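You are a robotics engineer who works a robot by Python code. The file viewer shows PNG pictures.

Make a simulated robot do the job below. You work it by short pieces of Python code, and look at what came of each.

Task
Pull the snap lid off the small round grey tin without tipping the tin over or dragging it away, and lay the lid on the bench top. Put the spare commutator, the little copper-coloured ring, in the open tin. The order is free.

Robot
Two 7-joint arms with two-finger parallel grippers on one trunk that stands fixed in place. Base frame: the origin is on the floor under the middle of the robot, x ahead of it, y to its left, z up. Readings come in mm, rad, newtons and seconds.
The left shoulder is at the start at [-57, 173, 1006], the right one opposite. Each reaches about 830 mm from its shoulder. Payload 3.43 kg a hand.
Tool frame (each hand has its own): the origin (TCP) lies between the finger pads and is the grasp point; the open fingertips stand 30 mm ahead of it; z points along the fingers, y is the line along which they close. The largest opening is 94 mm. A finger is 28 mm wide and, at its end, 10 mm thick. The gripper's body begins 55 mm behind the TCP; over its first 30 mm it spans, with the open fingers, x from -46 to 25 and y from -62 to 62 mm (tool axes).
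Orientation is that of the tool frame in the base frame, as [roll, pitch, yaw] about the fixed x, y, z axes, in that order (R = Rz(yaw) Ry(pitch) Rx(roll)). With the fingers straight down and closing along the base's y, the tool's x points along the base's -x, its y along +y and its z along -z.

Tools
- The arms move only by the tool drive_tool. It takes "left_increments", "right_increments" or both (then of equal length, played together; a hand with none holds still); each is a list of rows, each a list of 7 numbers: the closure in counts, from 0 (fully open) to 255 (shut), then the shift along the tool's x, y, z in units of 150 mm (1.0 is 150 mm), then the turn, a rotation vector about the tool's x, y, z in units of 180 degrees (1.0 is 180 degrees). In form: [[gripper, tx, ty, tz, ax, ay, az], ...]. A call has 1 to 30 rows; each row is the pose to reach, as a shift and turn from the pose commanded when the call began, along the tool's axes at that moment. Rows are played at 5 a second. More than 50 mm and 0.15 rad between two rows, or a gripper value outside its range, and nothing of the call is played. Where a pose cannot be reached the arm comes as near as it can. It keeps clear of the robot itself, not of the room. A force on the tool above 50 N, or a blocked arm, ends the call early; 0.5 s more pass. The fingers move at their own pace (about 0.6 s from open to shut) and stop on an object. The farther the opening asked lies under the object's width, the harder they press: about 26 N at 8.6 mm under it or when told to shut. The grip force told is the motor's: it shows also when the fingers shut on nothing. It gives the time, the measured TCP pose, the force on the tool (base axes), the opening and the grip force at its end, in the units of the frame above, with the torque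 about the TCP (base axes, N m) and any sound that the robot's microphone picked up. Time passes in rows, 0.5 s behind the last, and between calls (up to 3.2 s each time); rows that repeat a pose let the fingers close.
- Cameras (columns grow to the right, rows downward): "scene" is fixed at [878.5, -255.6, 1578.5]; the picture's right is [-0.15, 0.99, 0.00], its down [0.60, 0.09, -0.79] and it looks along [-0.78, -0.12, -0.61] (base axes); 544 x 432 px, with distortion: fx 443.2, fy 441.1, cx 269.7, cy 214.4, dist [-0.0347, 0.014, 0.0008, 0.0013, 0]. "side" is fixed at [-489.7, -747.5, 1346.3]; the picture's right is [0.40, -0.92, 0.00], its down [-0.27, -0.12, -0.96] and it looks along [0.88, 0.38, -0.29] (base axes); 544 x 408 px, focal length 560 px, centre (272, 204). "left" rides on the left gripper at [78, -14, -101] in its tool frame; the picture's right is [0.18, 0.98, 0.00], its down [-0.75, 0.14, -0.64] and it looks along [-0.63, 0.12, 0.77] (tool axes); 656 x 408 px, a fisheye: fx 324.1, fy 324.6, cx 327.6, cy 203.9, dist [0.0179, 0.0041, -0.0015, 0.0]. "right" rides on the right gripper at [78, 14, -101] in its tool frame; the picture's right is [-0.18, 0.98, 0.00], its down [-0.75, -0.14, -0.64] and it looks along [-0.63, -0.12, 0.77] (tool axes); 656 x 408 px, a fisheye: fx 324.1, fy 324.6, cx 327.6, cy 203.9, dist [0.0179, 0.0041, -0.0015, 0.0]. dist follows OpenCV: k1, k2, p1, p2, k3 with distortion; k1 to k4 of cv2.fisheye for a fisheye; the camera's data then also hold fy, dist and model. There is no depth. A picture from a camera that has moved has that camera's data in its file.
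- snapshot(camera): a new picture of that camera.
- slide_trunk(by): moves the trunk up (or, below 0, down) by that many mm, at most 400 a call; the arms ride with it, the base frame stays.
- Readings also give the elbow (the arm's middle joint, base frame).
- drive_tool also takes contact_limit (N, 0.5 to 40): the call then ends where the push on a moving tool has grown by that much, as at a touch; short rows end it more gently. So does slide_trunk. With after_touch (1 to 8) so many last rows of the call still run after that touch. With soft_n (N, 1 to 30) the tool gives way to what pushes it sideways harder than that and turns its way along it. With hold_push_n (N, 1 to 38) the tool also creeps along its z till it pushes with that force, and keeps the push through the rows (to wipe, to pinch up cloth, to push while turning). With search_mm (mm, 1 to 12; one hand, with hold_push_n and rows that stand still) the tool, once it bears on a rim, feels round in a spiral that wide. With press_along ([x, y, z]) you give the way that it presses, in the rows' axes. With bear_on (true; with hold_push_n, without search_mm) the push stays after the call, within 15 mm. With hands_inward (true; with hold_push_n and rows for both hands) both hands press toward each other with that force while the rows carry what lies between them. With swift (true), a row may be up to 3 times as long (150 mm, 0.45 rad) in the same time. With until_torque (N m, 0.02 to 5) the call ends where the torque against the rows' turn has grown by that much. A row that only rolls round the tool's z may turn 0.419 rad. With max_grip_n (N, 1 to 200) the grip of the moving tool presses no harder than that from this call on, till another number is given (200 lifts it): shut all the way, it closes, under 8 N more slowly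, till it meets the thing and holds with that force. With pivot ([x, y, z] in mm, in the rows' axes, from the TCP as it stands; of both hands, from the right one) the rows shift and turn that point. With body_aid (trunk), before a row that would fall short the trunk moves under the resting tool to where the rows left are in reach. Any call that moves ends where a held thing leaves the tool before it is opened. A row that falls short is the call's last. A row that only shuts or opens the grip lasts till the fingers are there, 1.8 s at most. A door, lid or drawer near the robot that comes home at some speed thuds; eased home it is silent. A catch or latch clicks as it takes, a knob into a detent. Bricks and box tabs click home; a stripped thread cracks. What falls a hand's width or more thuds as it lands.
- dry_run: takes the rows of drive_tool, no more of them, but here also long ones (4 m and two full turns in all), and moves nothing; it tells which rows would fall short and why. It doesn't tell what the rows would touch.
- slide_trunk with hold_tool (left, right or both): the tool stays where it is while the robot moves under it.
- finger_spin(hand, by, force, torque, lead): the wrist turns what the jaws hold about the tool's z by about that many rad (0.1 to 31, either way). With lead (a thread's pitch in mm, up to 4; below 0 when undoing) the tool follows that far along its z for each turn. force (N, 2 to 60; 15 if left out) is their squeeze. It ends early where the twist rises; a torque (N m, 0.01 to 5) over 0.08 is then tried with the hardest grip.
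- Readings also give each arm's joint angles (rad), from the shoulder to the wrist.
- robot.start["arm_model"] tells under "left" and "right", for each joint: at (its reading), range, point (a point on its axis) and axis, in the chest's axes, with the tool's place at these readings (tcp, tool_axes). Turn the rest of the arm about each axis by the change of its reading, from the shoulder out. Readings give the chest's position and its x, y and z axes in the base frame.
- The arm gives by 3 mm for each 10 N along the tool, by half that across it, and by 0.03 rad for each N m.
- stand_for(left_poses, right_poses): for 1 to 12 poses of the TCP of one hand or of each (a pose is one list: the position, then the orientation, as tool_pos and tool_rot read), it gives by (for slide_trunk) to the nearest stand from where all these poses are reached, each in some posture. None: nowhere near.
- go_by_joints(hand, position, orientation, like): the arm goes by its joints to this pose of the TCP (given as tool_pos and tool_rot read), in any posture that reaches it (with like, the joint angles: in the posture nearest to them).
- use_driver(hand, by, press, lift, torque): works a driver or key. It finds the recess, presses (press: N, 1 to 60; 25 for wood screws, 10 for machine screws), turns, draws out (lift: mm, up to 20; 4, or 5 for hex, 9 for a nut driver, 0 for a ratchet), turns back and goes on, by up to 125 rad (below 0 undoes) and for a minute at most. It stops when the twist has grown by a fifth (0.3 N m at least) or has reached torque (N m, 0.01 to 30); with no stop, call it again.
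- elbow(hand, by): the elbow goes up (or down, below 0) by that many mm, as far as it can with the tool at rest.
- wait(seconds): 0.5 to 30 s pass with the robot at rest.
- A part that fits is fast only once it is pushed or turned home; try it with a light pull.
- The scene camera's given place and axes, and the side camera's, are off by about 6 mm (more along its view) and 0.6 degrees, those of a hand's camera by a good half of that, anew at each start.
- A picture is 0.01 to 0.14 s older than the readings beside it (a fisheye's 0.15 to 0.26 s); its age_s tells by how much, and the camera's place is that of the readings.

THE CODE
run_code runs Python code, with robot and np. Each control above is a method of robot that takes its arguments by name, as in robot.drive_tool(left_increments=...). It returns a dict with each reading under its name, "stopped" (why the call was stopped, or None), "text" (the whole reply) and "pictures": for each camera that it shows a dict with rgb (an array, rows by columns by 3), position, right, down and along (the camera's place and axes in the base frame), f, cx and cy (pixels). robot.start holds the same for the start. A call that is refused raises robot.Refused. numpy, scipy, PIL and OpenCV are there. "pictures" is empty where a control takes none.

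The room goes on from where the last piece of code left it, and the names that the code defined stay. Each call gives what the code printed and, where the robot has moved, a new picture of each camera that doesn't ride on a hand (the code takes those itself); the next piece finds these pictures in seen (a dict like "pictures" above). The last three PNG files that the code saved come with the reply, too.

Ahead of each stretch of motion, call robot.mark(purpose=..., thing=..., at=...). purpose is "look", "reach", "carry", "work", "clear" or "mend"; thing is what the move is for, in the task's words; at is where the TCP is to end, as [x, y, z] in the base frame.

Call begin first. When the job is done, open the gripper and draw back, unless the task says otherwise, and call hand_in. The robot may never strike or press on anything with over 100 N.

Request:
begin()

```text
The code runs in /workdir/runs/start0.
t: 0.0
left_tool_pos: [296.4, -27.1, 1178.2]
left_tool_rot: [3.141, -0.001, -3.141]
left_ft_force: [-0.1, 0.3, 0.0]
left_wrist_torque: [0.02, -0.02, -0.02]
left_opening: 94.0
left_gripper_force: 0.1
left_joint angles: [-0.956, 0.37, -0.169, 1.185, -0.288, 1.735, 0.742]
left_elbow: [75.7, 162.9, 1299.3]
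right_tool_pos: [30.3, -431.7, 1203.4]
right_tool_rot: [-3.141, 0.001, 3.141]
right_ft_force: [-0.4, 0.1, 0.6]
right_wrist_torque: [-0.03, -0.02, 0.02]
right_opening: 94.0
right_gripper_force: 0.1
right_joint angles: [0.915, -0.548, -0.12, 1.583, -0.119, 1.728, -1.094]
right_elbow: [-99.2, -171.5, 1328.5]
trunk travel left (down, up): [-282.0, 53.0]
chest position: [-86.4, 0.2, 1009.4]
chest axes: [[0.99, -0.0002, -0.141], [0.0002, 1.0, 0.0], [0.141, 0.0, 0.99]]
at 0 s; pictures: scene, side
```

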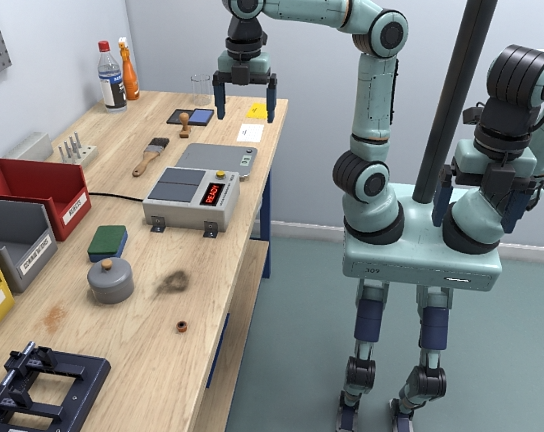

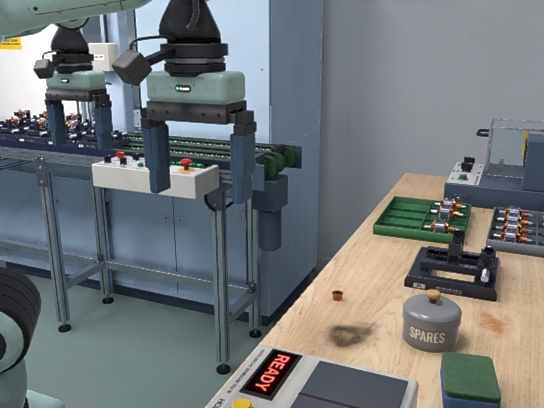

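```python
import cv2
from PIL import Image
print(robot.start.keys())
P=robot.start['pictures']
for k,v in P.items():
    print(k,{a:b for a,b in v.items() if a!='rgb'})
print(robot.start['arm_model'])
def save(rgb,name,box=None,s=3):
    im=Image.fromarray(np.asarray(rgb).astype(np.uint8))
    if box: im=im.crop(box)
    im=im.resize((int(im.width*s),int(im.height*s)),Image.BICUBIC)
    im.save(name)
save(P['scene']['rgb'],'a.png',None,2.5)
save(P['side']['rgb'],'b.png',None,2.5)
```

```text
dict_keys(['stopped', 'text', 't', 'left_tool_pos', 'left_tool_rot', 'left_ft_force', 'left_wrist_torque', 'left_opening', 'left_gripper_force', 'left_joint angles', 'left_elbow', 'right_tool_pos', 'right_tool_rot', 'right_ft_force', 'right_wrist_torque', 'right_opening', 'right_gripper_force', 'right_joint angles', 'right_elbow', 'trunk travel left (down, up)', 'chest position', 'chest axes', 'pictures', 'arm_model'])
scene {'position': array([ 878.5, -255.6, 1578.5]), 'right': array([-0.1469,  0.9892,  0.    ]), 'down': array([ 0.6032,  0.0896, -0.7925]), 'along': array([-0.7839, -0.1164, -0.6098]), 'f': 443.2, 'cx': 269.7, 'cy': 214.4, 'fy': 441.1, 'dist': array([-0.0347,  0.014 ,  0.0008,  0.0013,  0.    ]), 'model': 'radial', 'age_s': 0.099}
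right {'position': array([ -48.7, -418.1, 1305.9]), 'right': array([ 1.852e-01,  9.827e-01, -3.000e-04]), 'down': array([ 0.7538, -0.1419,  0.6417]), 'along': array([ 0.6305, -0.1191, -0.7669]), 'f': 324.1, 'cx': 327.6, 'cy': 203.9, 'fy': 324.6, 'dist': array([ 0.0179,  0.0041, -0.0015,  0.    ]), 'model': 'fisheye', 'age_s': 0.212}
left {'position': array([ 218.9,  -40.6, 1279.7]), 'right': array([-0.1843,  0.9829, -0.0011]), 'down': array([0.7538, 0.1421, 0.6417]), 'along': array([ 0.6308,  0.1174, -0.767 ]), 'f': 324.1, 'cx': 327.6, 'cy': 203.9, 'fy': 324.6, 'dist': array([ 0.0179,  0.0041, -0.0015,  0.    ]), 'model': 'fisheye', 'age_s': 0.184}
side {'position': array([-489.7, -747.5, 1346.3]), 'right': array([ 0.4017, -0.9158,  0.    ]), 'down': array([-0.2692, -0.1181, -0.9558]), 'along': array([ 0.8753,  0.384 , -0.294 ]), 'f': 560.5, 'cx': 272.0, 'cy': 204.0, 'age_s': 0.095}
{'left': {'at': [-0.95714, 0.36966, -0.17017, 1.1856, -0.28728, 1.73538, 0.74159], 'range': [[-2.25147, 2.25147], [-1.46608, 2.05949], [-2.56563, 2.56563], [0.03491, 2.56563], [-2.86234, 2.86234], [-2.00713, 2.00713], [-3.00197, 3.00197]], 'point': [[30.0, 119.2, -148.5], [30.0, 173.4, 0.0], [50.1, 177.5, 94.5], [120.8, 160.9, 311.1], [185.1, 108.7, 370.0], [326.1, -26.2, 423.6], [336.0, -26.2, 354.3]], 'axis': [[0.0, 0.3429, 0.9394], [0.8175, 0.541, -0.1975], [-0.2081, -0.0423, -0.9772], [0.7148, 0.6754, -0.1814], [-0.6969, 0.6664, -0.2649], [0.6691, 0.7372, 0.0944], [-0.1405, 0.0007, 0.9901]], 'slides': [False, False, False, False, False, False, False], 'tcp': [354.9, -26.3, 220.6], 'tool_axes': [[-0.9901, 0.0002, -0.1405], [0.0003, 1.0, -0.0007], [0.1405, -0.0007, -0.9901]]}, 'right': {'at': [0.91473, -0.54803, -0.11973, 1.58336, -0.11798, 1.72788, -1.0945], 'range': [[-2.25147, 2.25147],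 [-1.46608, 2.05949], [-2.56563, 2.56563], [0.03491, 2.56563], [-2.86234, 2.86234], [-2.00713, 2.00713], [-3.00197, 3.00197]], 'point': [[30.0, -119.2, -148.5], [30.0, -173.4, 0.0], [-0.7, -164.2, 91.2], [-57.5, -173.9, 312.3], [-28.0, -254.5, 366.8], [58.2, -432.1, 411.0], [68.1, -432.1, 341.7]], 'axis': [[0.0, 0.3429, -0.9394], [0.7925, 0.573, 0.2092], [-0.3178, 0.0952, 0.9434], [0.849, 0.4716, 0.2384], [0.4261, -0.8778, 0.2188], [0.8799, 0.4584, 0.1253], [0.1411, -0.0001, -0.99]], 'slides': [False, False, False, False, False, False, False], 'tcp': [87.2, -432.1, 208.1], 'tool_axes': [[-0.99, 0.0002, -0.1411], [0.0002, 1.0, -0.0001], [0.1411, -0.0001, -0.99]]}}
at 0 s; pictures: a.png, b.png
```

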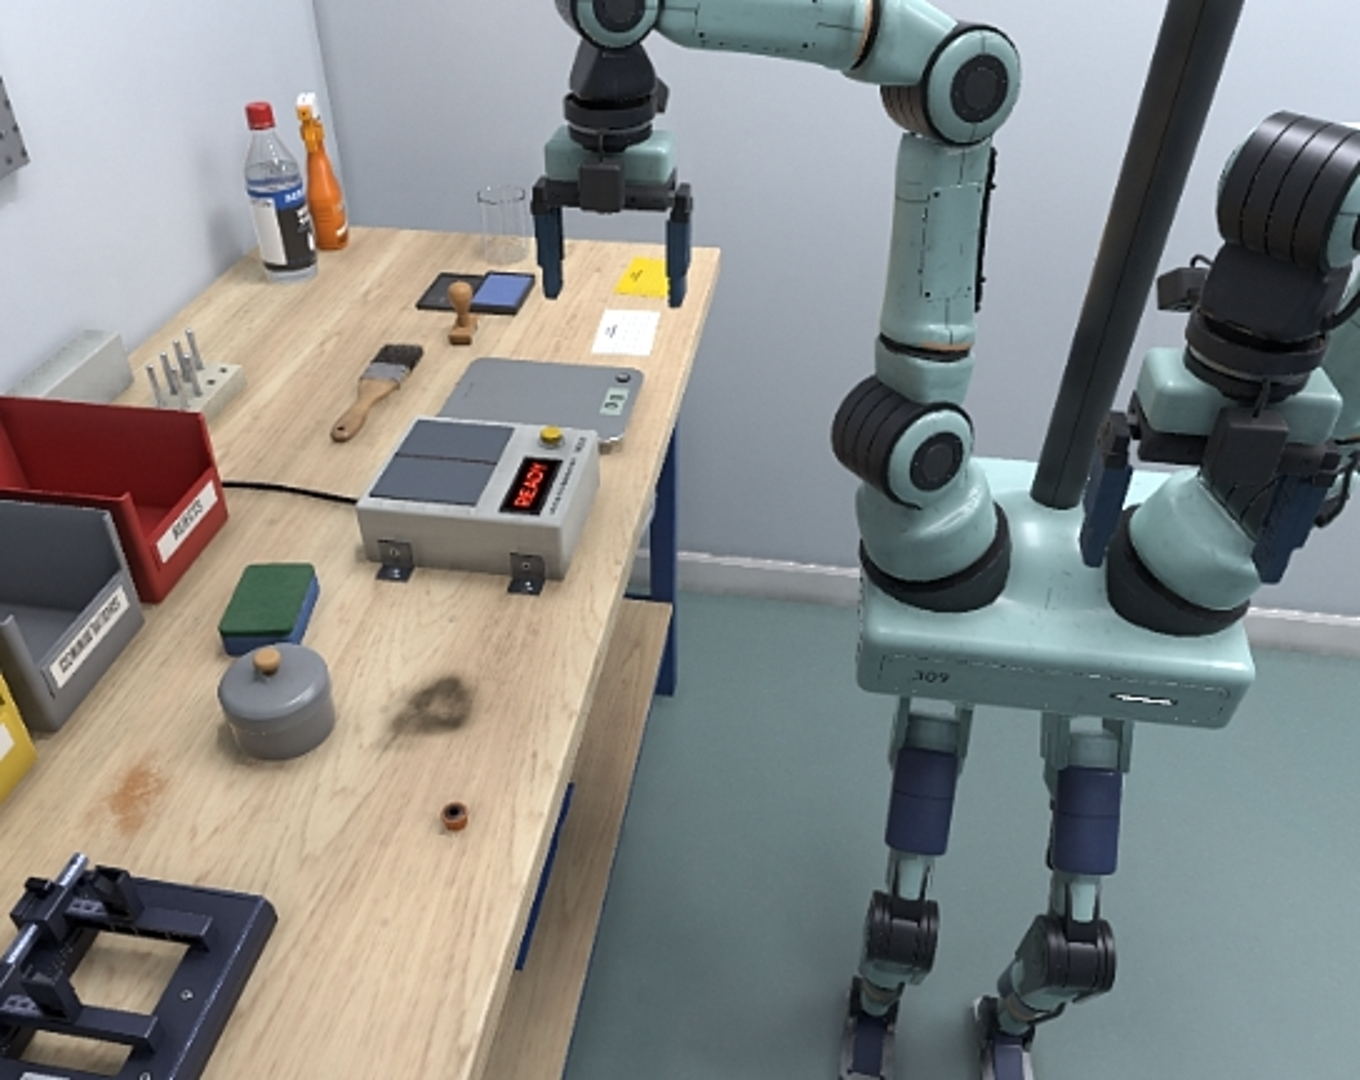

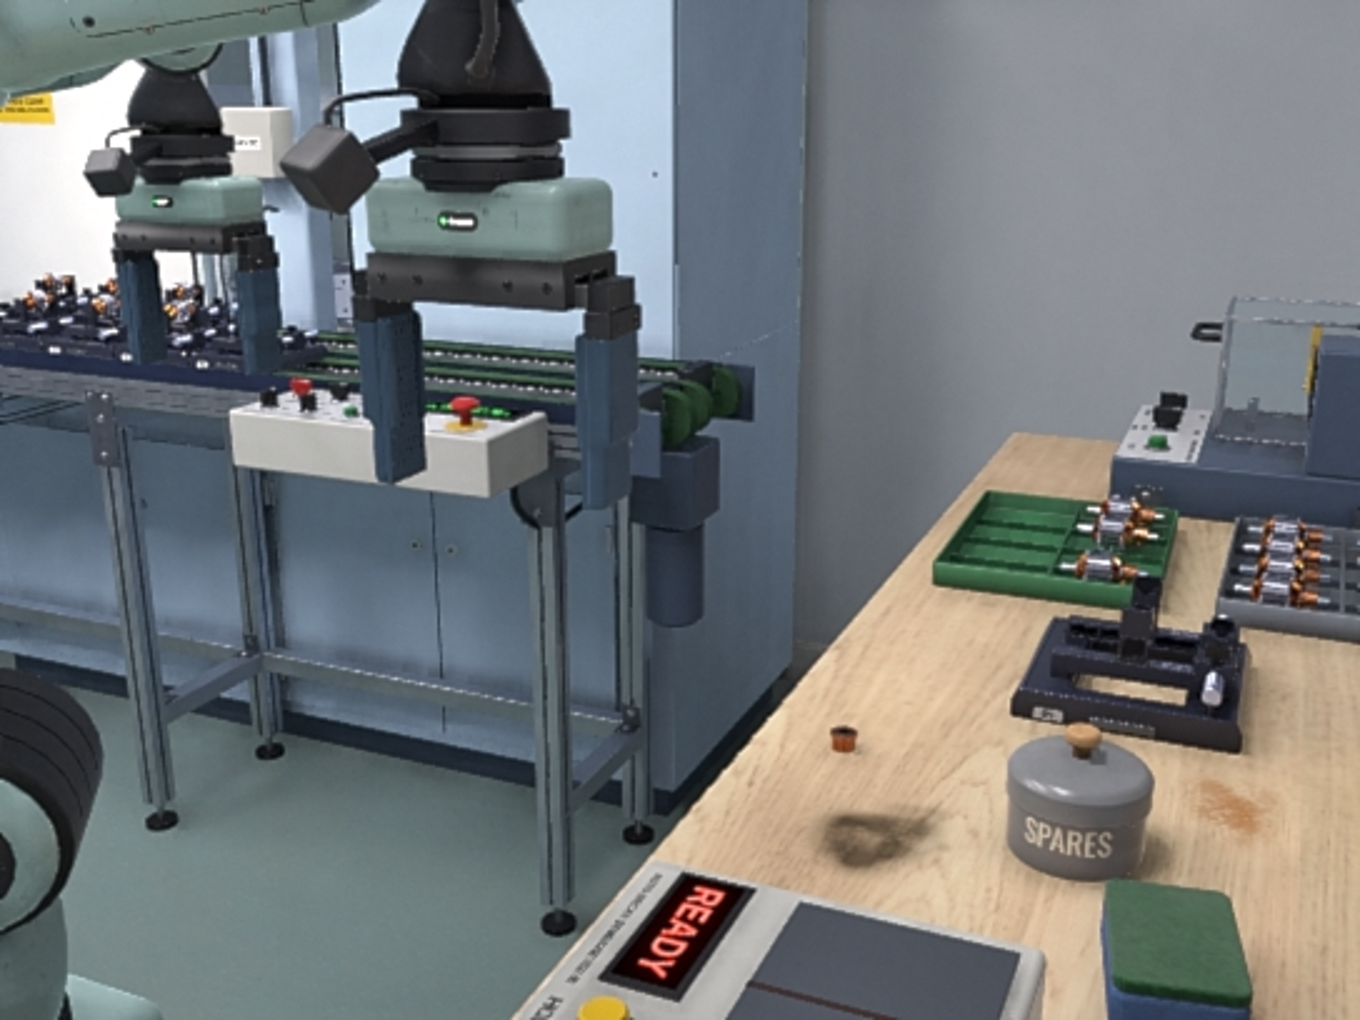

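```python
save(P['scene']['rgb'],'a.png',(70,240,200,345),9)
save(P['side']['rgb'],'b.png',(320,275,480,365),8)
save(P['right']['rgb'],'c.png',None,2)
```

```text
at 0 s; pictures: a.png, b.png, c.png
```

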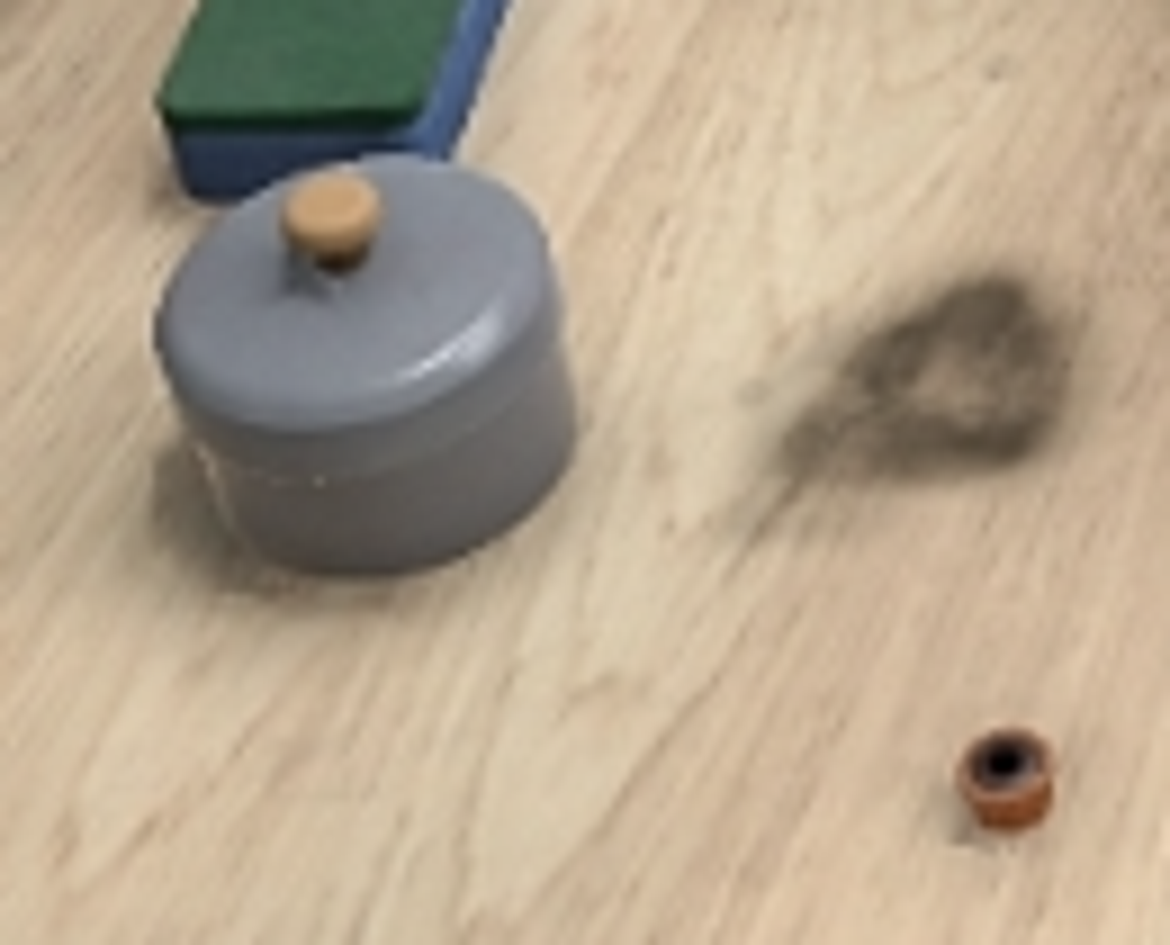

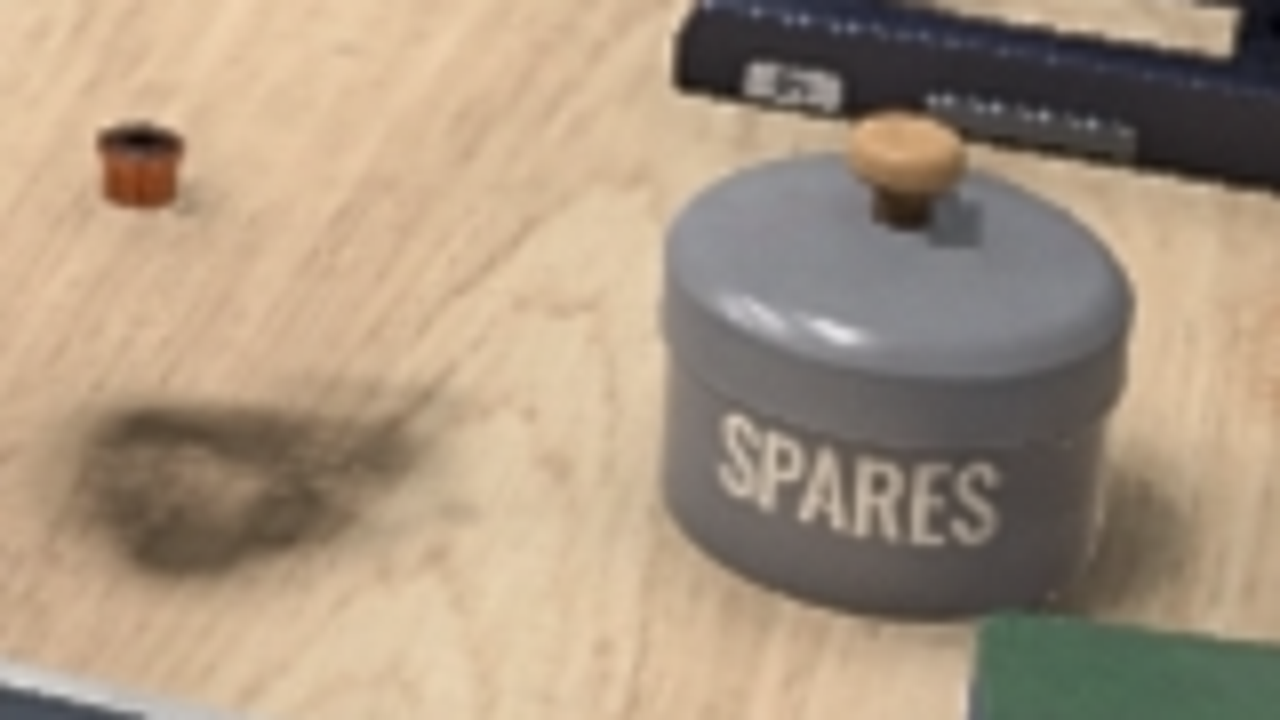

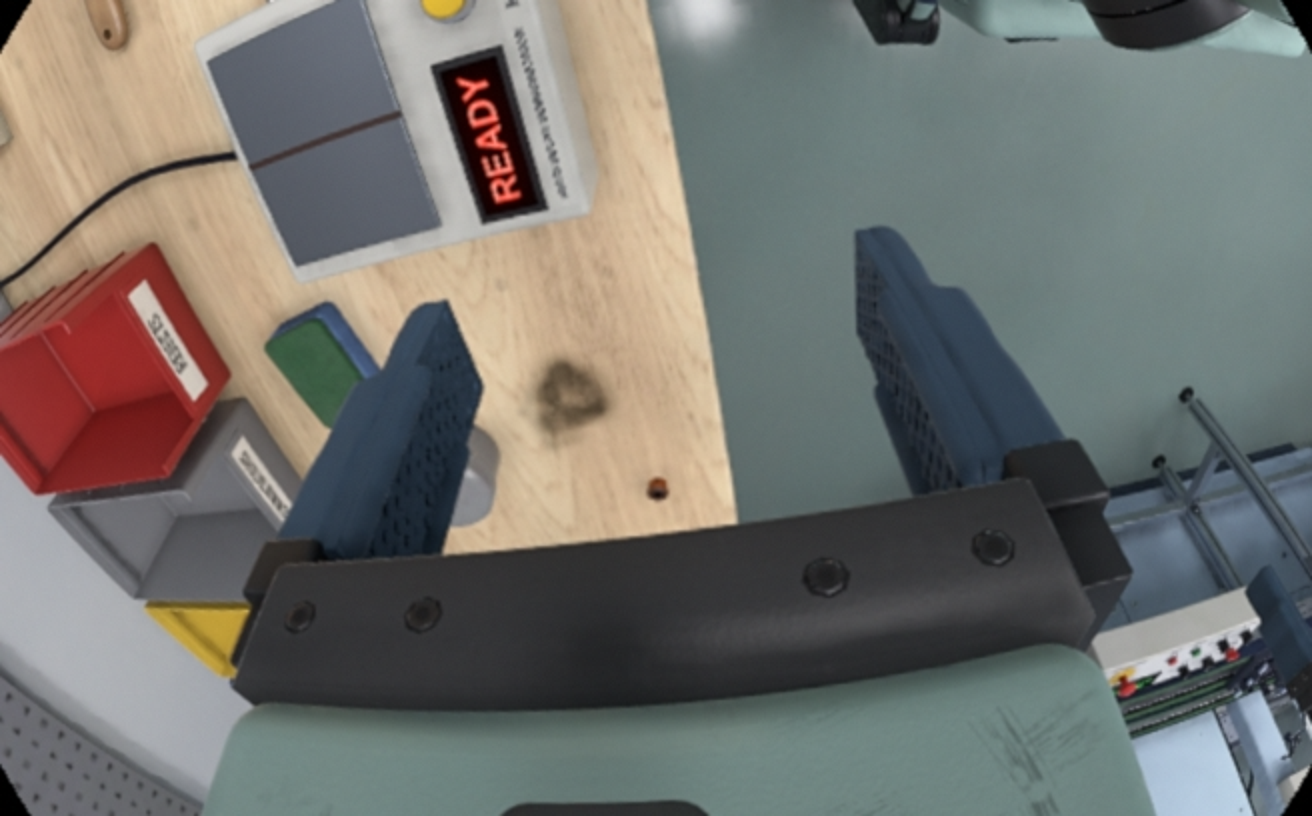

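```python
from scipy.spatial.transform import Rotation as Rot
def ray(c,u,v):
    K=np.array([[c['f'],0,c['cx']],[0,c.get('fy',c['f']),c['cy']],[0,0,1.]])
    p=np.array([[[u,v]]],float)
    if c.get('model')=='fisheye': q=cv2.fisheye.undistortPoints(p,K,np.array(c['dist'],float))[0,0]
    elif 'dist' in c: q=cv2.undistortPoints(p,K,np.array(c['dist'],float))[0,0]
    else: q=np.array([(u-c['cx'])/c['f'],(v-c['cy'])/c['f']])
    d=q[0]*np.array(c['right'])+q[1]*np.array(c['down'])+np.array(c['along'])
    return np.array(c['position'],float),d/np.linalg.norm(d)
def proj(c,X):
    X=np.atleast_2d(np.array(X,float))-np.array(c['position'])
    Rm=np.array([c['right'],c['down'],c['along']])
    Y=X@Rm.T
    K=np.array([[c['f'],0,c['cx']],[0,c.get('fy',c['f']),c['cy']],[0,0,1.]])
    if c.get('model')=='fisheye': return cv2.fisheye.projectPoints(Y[:,None,:],np.zeros(3),np.zeros(3),K,np.array(c['dist'],float))[0][:,0]
    return cv2.projectPoints(Y,np.zeros(3),np.zeros(3),K,np.array(c.get('dist',np.zeros(5)),float))[0][:,0]
def tri(rs):
    A=np.zeros((3,3));b=np.zeros(3)
    for o,d in rs:
        M=np.eye(3)-np.outer(d,d);A+=M;b+=M@o
    X=np.linalg.solve(A,b)
    return X.round(1),[round(float(np.linalg.norm(np.cross(X-o,d))),1) for o,d in rs]
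def onz(c,u,v,z):
    o,d=ray(c,u,v);return (o+d*(z-o[2])/d[2]).round(1)
sc=lambda x,y:(70+x/9-.5,240+y/9-.5)
sd=lambda x,y:(320+x/8-.5,275+y/8-.5)
print('knob',tri([ray(P['scene'],*sc(331,207)),ray(P['side'],*sd(907,147))]))
print('ring top',tri([ray(P['scene'],*sc(1005,765)),ray(P['side'],*sd(141,138))]))
print('ring top3',tri([ray(P['scene'],*sc(1005,765)),ray(P['side'],*sd(141,138)),ray(P['right'],658/2-.5,492/2-.5)]))
print('ring bot',tri([ray(P['scene'],*sc(1009,800)),ray(P['side'],*sd(141,195))]))
print('stain',tri([ray(P['scene'],*sc(955,385)),ray(P['side'],*sd(212,478)),ray(P['right'],568/2-.5,398/2-.5)]))
print('button',tri([ray(P['scene'],552/2.5-.5,434/2.5-.5),ray(P['side'],604/2.5-.5,1008/2.5-.5)]))
for k in ['scene','side']:
    print(k,proj(P[k],[[30.3,-431.7-52,1173.4],[30.3,-431.7+52,1173.4],[296.4,-27.1-52,1148.2],[296.4,-27.1+52,1148.2]])*2.5+1.25)
save(P['left']['rgb'],'c.png',None,2)
```

```text
knob (array([ 303.5, -663.8,  974.5]), [2.2, 2.2])
ring top (array([ 378.3, -494.9,  909.4]), [2.9, 2.9])
ring top3 (array([ 376.6, -495.7,  908.4]), [2.8, 3.5, 1.8])
ring bot (array([ 377.2, -495.8,  896.3]), [3.0, 3.0])
stain (array([ 262.7, -546.7,  897.7]), [1.9, 3.9, 3.3])
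button (array([ -47.5, -519.2,  977.1]), [0.7, 0.7])
scene [[ 556.63094249  290.0174722 ]
 [ 677.76575731  297.64653478]
 [1087.02029405  546.35055976]
 [1257.89780657  561.4704389 ]]
side [[605.7890142  497.68032974]
 [404.24215503 471.92603169]
 [267.23139164 369.84785782]
 [155.11761655 358.76002966]]
at 0 s; pictures: c.png
```

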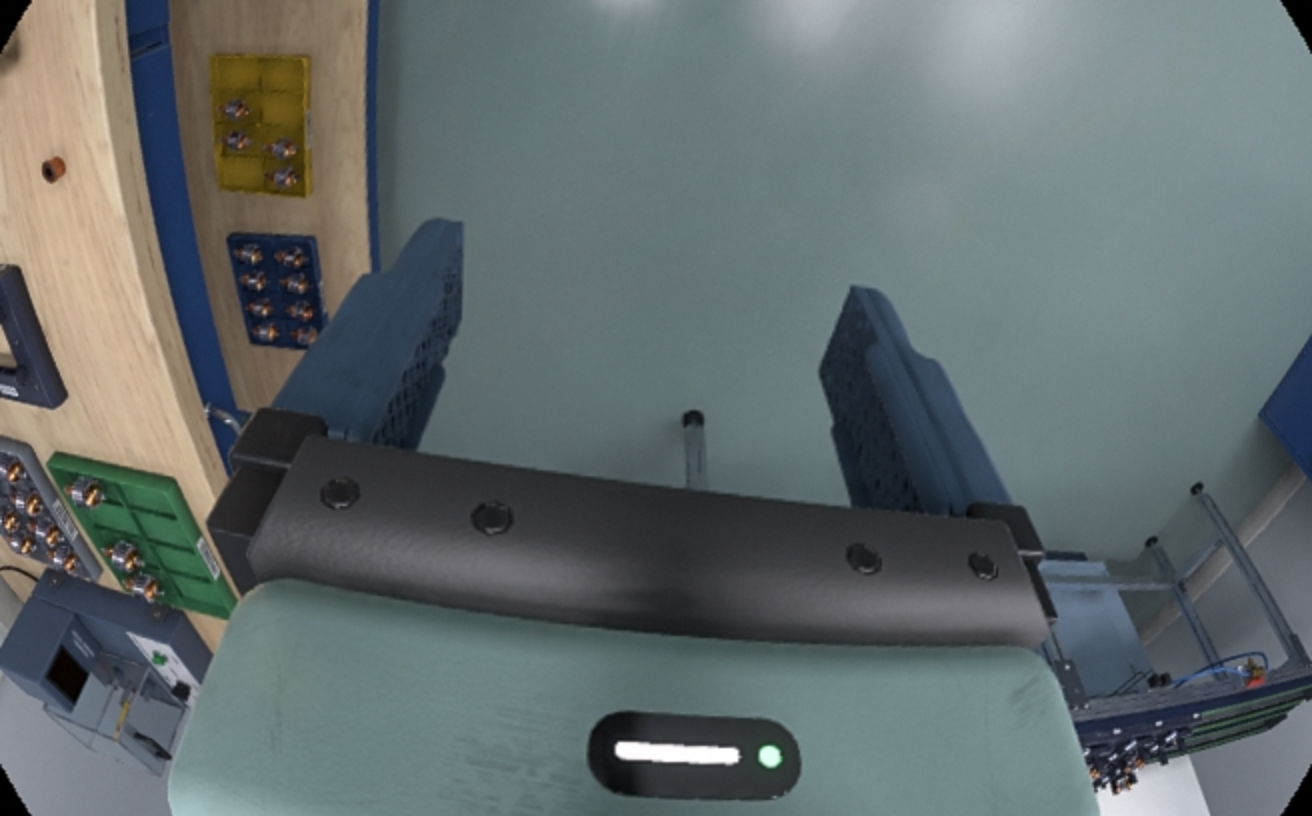

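```python
def Rfrom(z,x):
    z=np.array(z,float);z/=np.linalg.norm(z);x=np.array(x,float);x-=z*(x@z);x/=np.linalg.norm(x)
    return np.column_stack([x,np.cross(z,x),z])
def rpy(R): return Rot.from_matrix(R).as_euler('xyz').tolist()
def Rm(r): return Rot.from_euler('xyz',r).as_matrix()
K=np.array([303,-664,968.])
for az in [-67,-80,-90]:
  for pit in [0,15,35]:
    z=np.array([np.cos(np.radians(az))*np.cos(np.radians(pit)),np.sin(np.radians(az))*np.cos(np.radians(pit)),-np.sin(np.radians(pit))])
    for back in [20,60,100]:
        R=Rfrom(z,[0,0,1])
        try:
            r=robot.stand_for(left_poses=[list(K-back*z)+rpy(R)])
            print(az,pit,back,r['text'] if isinstance(r,dict) else r)
        except Exception as e: print(az,pit,back,'ERR',e)
r=robot.stand_for(right_poses=[[303,-664,990,np.pi,0,np.pi],[377,-495,925,np.pi,0,np.pi]]);print(r)
```

```text
solution.py:74: UserWarning: Gimbal lock detected. Setting third angle to zero since it is not possible to uniquely determine all angles.
-67 0 20 by: None
-67 0 60 by: None
-67 0 100 by: None
-67 15 20 by: None
-67 15 60 by: None
-67 15 100 by: None
-67 35 20 by: None
-67 35 60 by: None
-67 35 100 by: None
-80 0 20 by: None
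-80 0 60 by: None
-80 0 100 by: None
-80 15 20 by: None
-80 15 60 by: None
-80 15 100 by: None
-80 35 20 by: None
-80 35 60 by: None
-80 35 100 by: None
-90 0 20 by: None
-90 0 60 by: None
-90 0 100 by: None
-90 15 20 by: None
-90 15 60 by: None
-90 15 100 by: None
-90 35 20 by: None
-90 35 60 by: None
-90 35 100 by: None
{'stopped': None, 'text': 'by: None', 'by': None, 'pictures': {}}
at 0 s; pictures: scene, side
```

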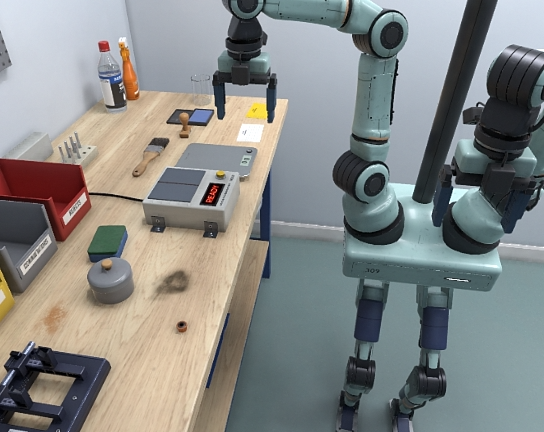

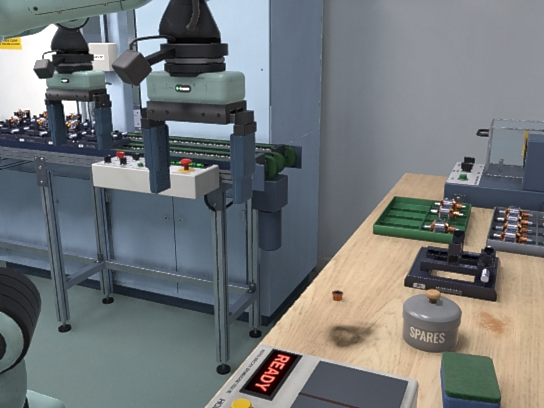

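```python
import warnings; warnings.filterwarnings('ignore')
def Rlean(az,lean,spin=0):
    # fingers lean outward (toward azimuth az) by lean deg from straight down; spin=0: camera toward robot side (under)
    a=np.radians(az);l=np.radians(lean)
    h=np.array([np.cos(a),np.sin(a),0])
    z=h*np.sin(l)+np.array([0,0,-1])*np.cos(l)
    x=-h*np.cos(l)+np.array([0,0,-1])*np.sin(l)
    return Rfrom(z,x)@Rot.from_euler('z',spin,degrees=True).as_matrix()
for zz in [985,1000,1040]:
  for lean in [0,5,10,15,20,30,45,60,80]:
    o=[]
    for spin in [0,90,180,-90]:
        R=Rlean(-54,lean,spin)
        o.append(robot.stand_for(right_poses=[[303,-664,zz]+rpy(R)])['by'])
    print(zz,lean,o)
for lean in [0,10,20]:
    print('ring',lean,[robot.stand_for(right_poses=[[377,-495,928]+rpy(Rlean(-40,lean,s))])['by'] for s in [0,90,180,-90]])
```

```text
985 0 [None, None, None, None]
985 5 [None, None, None, None]
985 10 [None, None, None, None]
985 15 [0.0, 0.0, 0.0, 0.0]
985 20 [0.0, 0.0, 0.0, 0.0]
985 30 [0.0, 0.0, 0.0, 0.0]
985 45 [0.0, 0.0, 0.0, 0.0]
985 60 [0.0, 0.0, 0.0, 0.0]
985 80 [0.0, 0.0, 0.0, 0.0]
1000 0 [None, None, None, None]
1000 5 [None, None, None, None]
1000 10 [None, None, None, None]
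1000 15 [0.0, 0.0, 0.0, 0.0]
1000 20 [0.0, 0.0, 0.0, 0.0]
1000 30 [0.0, 0.0, 0.0, 0.0]
1000 45 [0.0, 0.0, 0.0, 0.0]
1000 60 [0.0, 0.0, 0.0, 0.0]
1000 80 [0.0, 0.0, 0.0, 0.0]
1040 0 [None, None, None, None]
1040 5 [None, None, None, None]
1040 10 [None, None, None, None]
1040 15 [None, None, None, None]
1040 20 [0.0, 0.0, 0.0, 0.0]
1040 30 [0.0, 0.0, 0.0, 0.0]
1040 45 [0.0, 0.0, 0.0, 0.0]
1040 60 [0.0, 0.0, 0.0, 0.0]
1040 80 [0.0, 0.0, 0.0, 0.0]
ring 0 [0.0, 0.0, 0.0, 0.0]
ring 10 [0.0, 0.0, 0.0, 0.0]
ring 20 [0.0, 0.0, 0.0, 0.0]
at 0 s; pictures: scene, side
```

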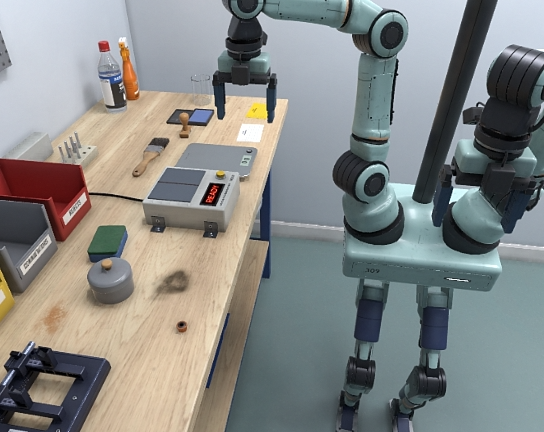

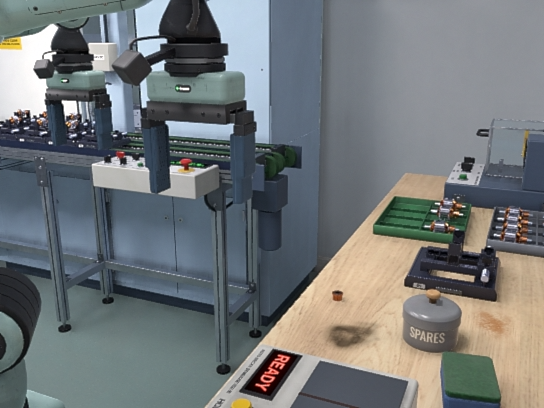

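```python
def ortho(c,z,x0=0,x1=600,y0=-850,y1=-380,s=2):
    xs=np.arange(x0,x1,1/s);ys=np.arange(y1,y0,-1/s)
    X,Y=np.meshgrid(xs,ys)
    uv=proj(c,np.c_[X.ravel(),Y.ravel(),np.full(X.size,z)]).astype(np.float32)
    im=cv2.remap(np.asarray(c['rgb']).astype(np.uint8),uv[:,0].reshape(X.shape),uv[:,1].reshape(X.shape),cv2.INTER_CUBIC)
    for x in range(x0,x1,50):
        cv2.line(im,(int((x-x0)*s),0),(int((x-x0)*s),im.shape[0]),(0,0,255),1);cv2.putText(im,str(x),(int((x-x0)*s)+2,14),0,.5,(255,0,0),1)
    for y in range(y0,y1,50):
        cv2.line(im,(0,int((y1-y)*s)),(im.shape[1],int((y1-y)*s)),(0,0,255),1);cv2.putText(im,str(y),(2,int((y1-y)*s)-2),0,.5,(255,0,0),1)
    return im
Image.fromarray(ortho(P['scene'],897)).save('c.png')
def overlay(c,circles,box,s,name,pts=()):
    im=Image.fromarray(np.asarray(c['rgb']).astype(np.uint8)).crop(box)
    im=np.array(im.resize((int(im.width*s),int(im.height*s)),Image.BICUBIC))
    t=np.linspace(0,2*np.pi,73)
    for (x,y,z,r) in circles:
        uv=(proj(c,np.c_[x+r*np.cos(t),y+r*np.sin(t),np.full(t.size,z)])+.5-np.array(box[:2]))*s
        cv2.polylines(im,[uv.round().astype(np.int32)],False,(0,255,0),1)
    for p in pts:
        uv=(proj(c,p)[0]+.5-np.array(box[:2]))*s
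        cv2.circle(im,tuple(int(a) for a in uv.round()),3,(255,0,0),-1)
    Image.fromarray(im).save(name)
def tinc(x,y,z0): return [(x,y,z0,41),(x,y,z0+37,42.5),(x,y,z0+50,42.5),(x,y,z0+61,5),(x,y,z0+74,10.2)]
overlay(P['scene'],tinc(303.5,-665.5,899),(70,240,150,320),10,'a.png')
overlay(P['side'],tinc(303.5,-662,899),(390,275,480,365),10,'b.png')
```

```text
at 0 s; pictures: c.png, a.png, b.png
```

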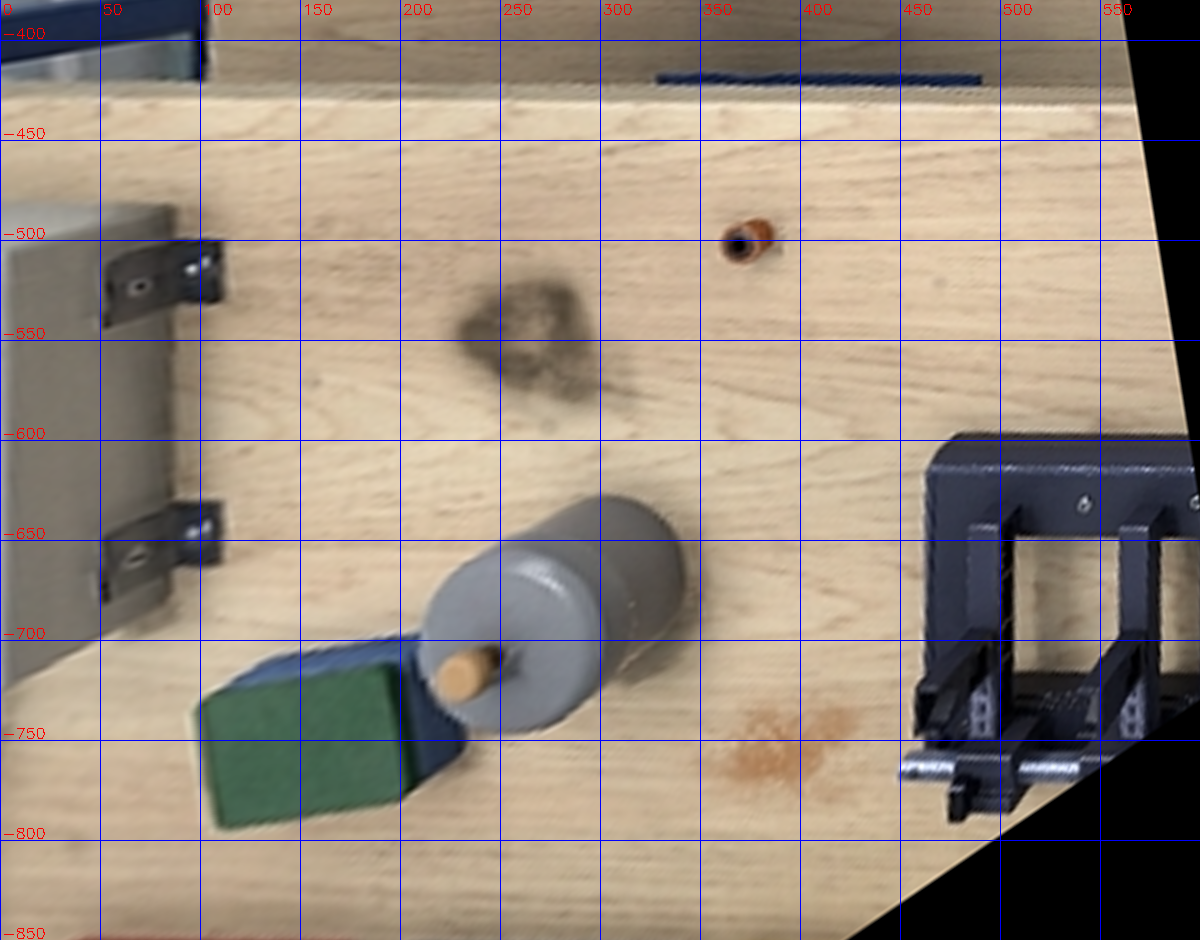

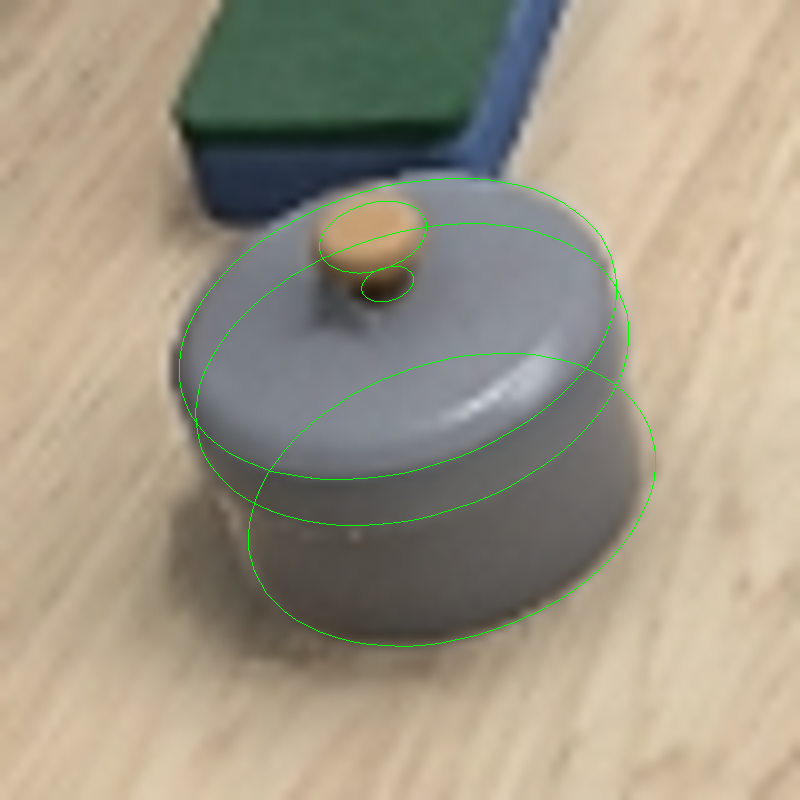

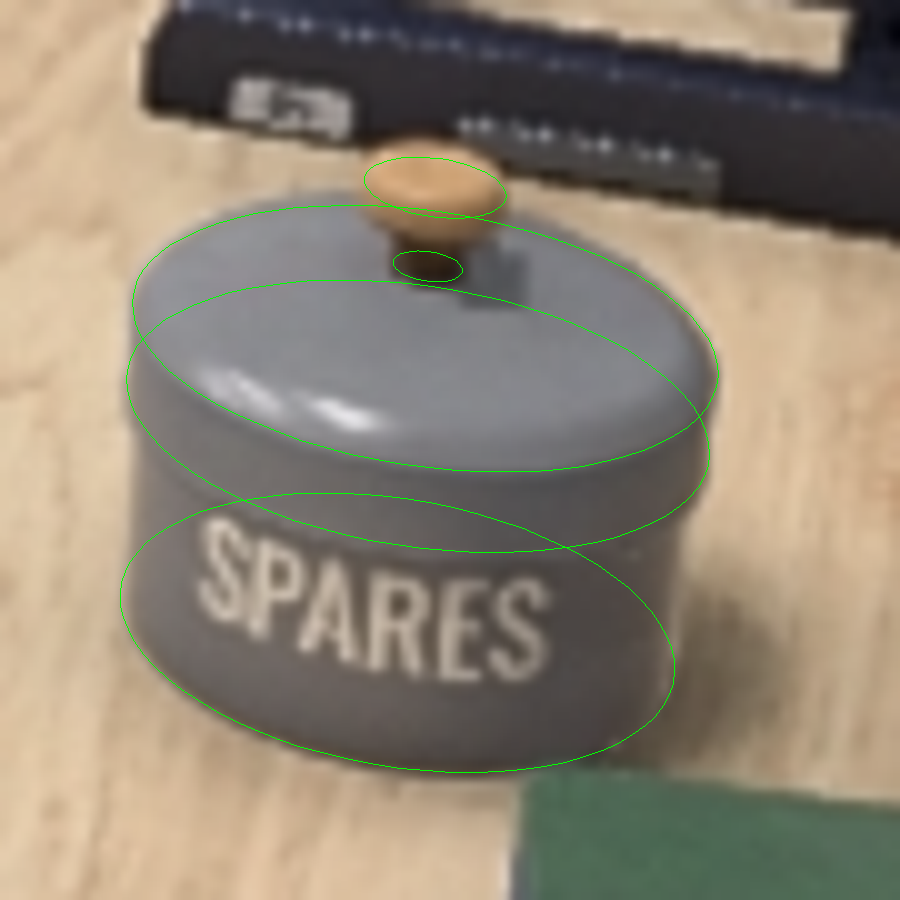

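```python
from scipy.spatial.transform import Slerp
from scipy.interpolate import CubicSpline, PchipInterpolator
cmd={'p':np.array(robot.start['right_tool_pos'],float),'R':Rm(robot.start['right_tool_rot']),'g':0}
def cnt(w): return float(np.clip((94-w)/94*255,0,255))
def rows_of(poses):
    out=[]
    for p,R,g in poses:
        out.append([float(g)]+(cmd['R'].T@(np.array(p)-cmd['p'])/150).tolist()+(Rot.from_matrix(cmd['R'].T@R).as_rotvec()/np.pi).tolist())
    return out
def bez(ctrl,s):
    c=[np.array(a,float) for a in ctrl]
    while len(c)>1: c=[(1-s)*a+s*b for a,b in zip(c[:-1],c[1:])]
    return c[0]
def path(p,R=None,g=None,n=10,via=(),start=None):
    st=start or cmd
    R=st['R'] if R is None else R; g=st['g'] if g is None else g
    sl=Slerp([0,1],Rot.from_matrix([st['R'],R]))
    ctrl=[st['p']]+list(via)+[p]
    ss=np.linspace(0,1,200);pts=np.array([bez(ctrl,s) for s in ss]);L=np.r_[0,np.cumsum(np.linalg.norm(np.diff(pts,axis=0),axis=1))]
    out=[]
    for i in range(1,n+1):
        t=i/n;u=0.75*(3*t*t-2*t**3)+0.25*t
        s=np.interp(u*L[-1],L,ss) if L[-1]>1e-6 else u
        out.append((bez(ctrl,s),sl(min(u,1)).as_matrix(),st['g']+(g-st['g'])*u))
    return out
def show(r):
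    print({k:r[k] for k in r if k in('stopped','t','chest position') or k.startswith('right_') or 'sound' in k})
def play(poses,**kw):
    global last
    r=robot.drive_tool(right_increments=rows_of(poses),**kw);last=r
    print('\n'.join(l for l in r['text'].split('\n') if not l.startswith('left')))
    p,R,g=poses[-1]
    if r['stopped']: cmd.update(p=np.array(r['right_tool_pos'],float),R=Rm(r['right_tool_rot']),g=g)
    else: cmd.update(p=np.array(p,float),R=R,g=g)
    print('err',(np.array(r['right_tool_pos'])-p).round(1),Rot.from_matrix(R.T@Rm(r['right_tool_rot'])).as_rotvec().round(3))
    return r
RG=Rlean(-54,24)
K=np.array([303.5,-664,972.])
G=K-22*RG[:,2]
PRE=G-55*RG[:,2]
ps=path(PRE,RG,cnt(48),n=14,via=[PRE-110*RG[:,2]])
print(PRE,G)
print(robot.dry_run(right_increments=rows_of(ps+[(G,RG,cnt(48)),(G+[0,0,40],RG,255)]))['text'])
```

```text
[ 285.09131737 -638.66262205 1042.34300024] [ 298.24037639 -656.76074916  992.09800007]
every row is in reach
at 0 s; pictures: scene, side
```

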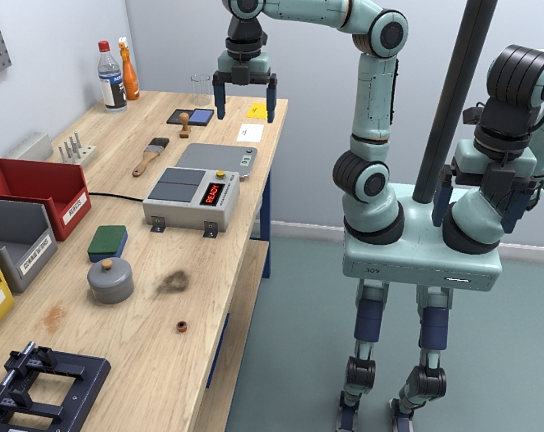

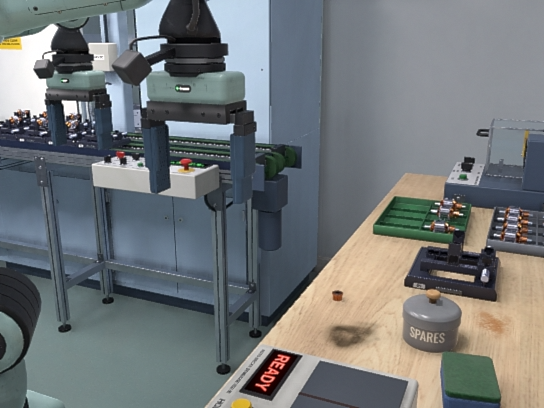

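```python
robot.mark(purpose='reach',thing='snap lid of the grey tin',at=G.round(1).tolist())
r=play(ps)
def snap(c): return robot.snapshot(camera=c)['pictures'][c]
H1=snap('right')
overlay(H1,tinc(303.5,-664,899),(0,0,656,408),2,'a.png',pts=[K])
```

```text
t: 3.4
right_tool_pos: [283.5, -639.1, 1041.5]
right_tool_rot: [-3.14, 0.418, 2.2]
right_ft_force: [-0.2, -0.3, -0.7]
right_wrist_torque: [-0.01, 0.01, 0.0]
right_opening: 49.0
right_gripper_force: 0.1
right_joint angles: [0.888, 0.18, 0.065, 1.269, -0.192, 0.925, 0.119]
right_elbow: [39.8, -345.2, 1261.5]
right joints allow a turn about the tool's z of: [2.967, -3.142]
trunk travel left (down, up): [-282.0, 53.0]
chest position: [-86.4, 0.2, 1009.4]
chest axes: [[0.99, 0.0, -0.141], [0.0, 1.0, 0.0], [0.141, 0.0, 0.99]]
err [-1.6 -0.4 -0.8] [ 0.001  0.001 -0.001]
at 3 s; pictures: scene, side, a.png
```

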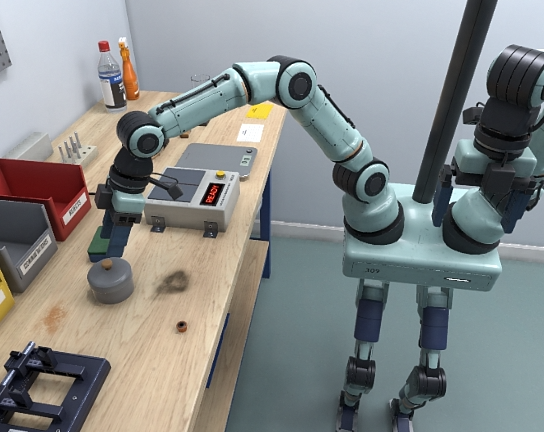

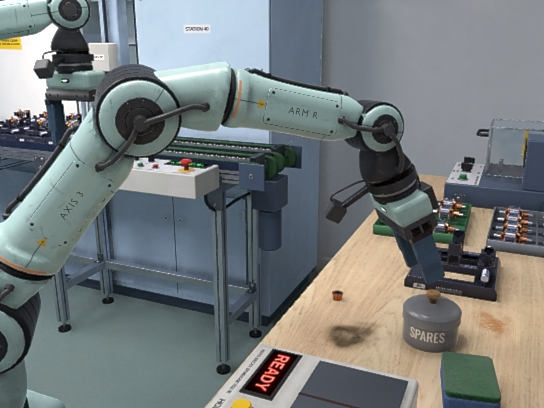

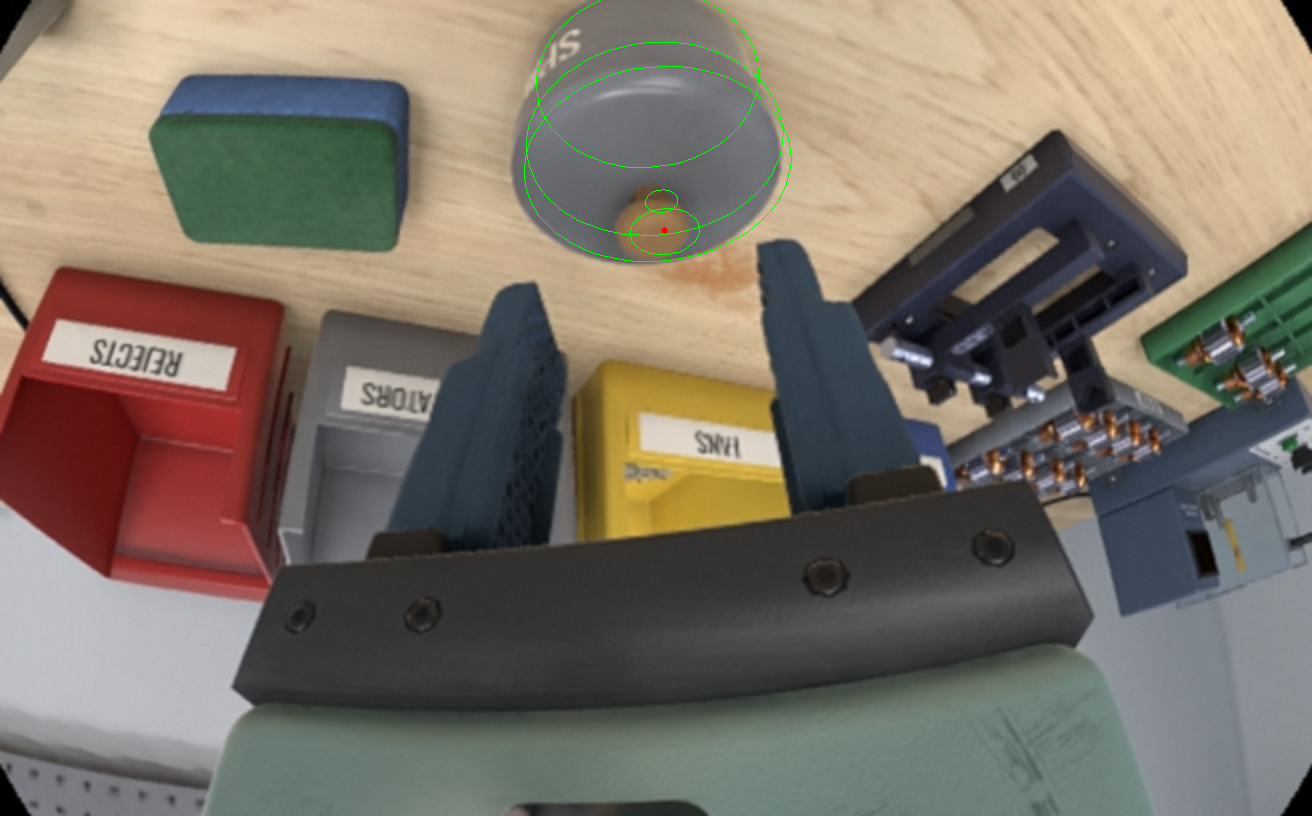

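```python
def fpts(r,w=None,hw=14):
    p=np.array(r['right_tool_pos']);R=Rm(r['right_tool_rot']);w=r['right_opening'] if w is None else w
    return [p+R@np.array([x,s*(w/2+o),z]) for s in(-1,1) for x in(-hw,hw) for z,o in((30,0),(30,10),(0,0))]
r1=r;S1=dict(seen)
overlay(H1,[],(220,0,440,220),5,'a.png',pts=fpts(r)+[K])
overlay(seen['scene'],[],(80,205,160,310),9,'b.png',pts=fpts(r)+[K])
overlay(seen['side'],[],(380,220,480,360),8,'c.png',pts=fpts(r)+[K])
```

```text
at 3 s; pictures: a.png, b.png, c.png
```

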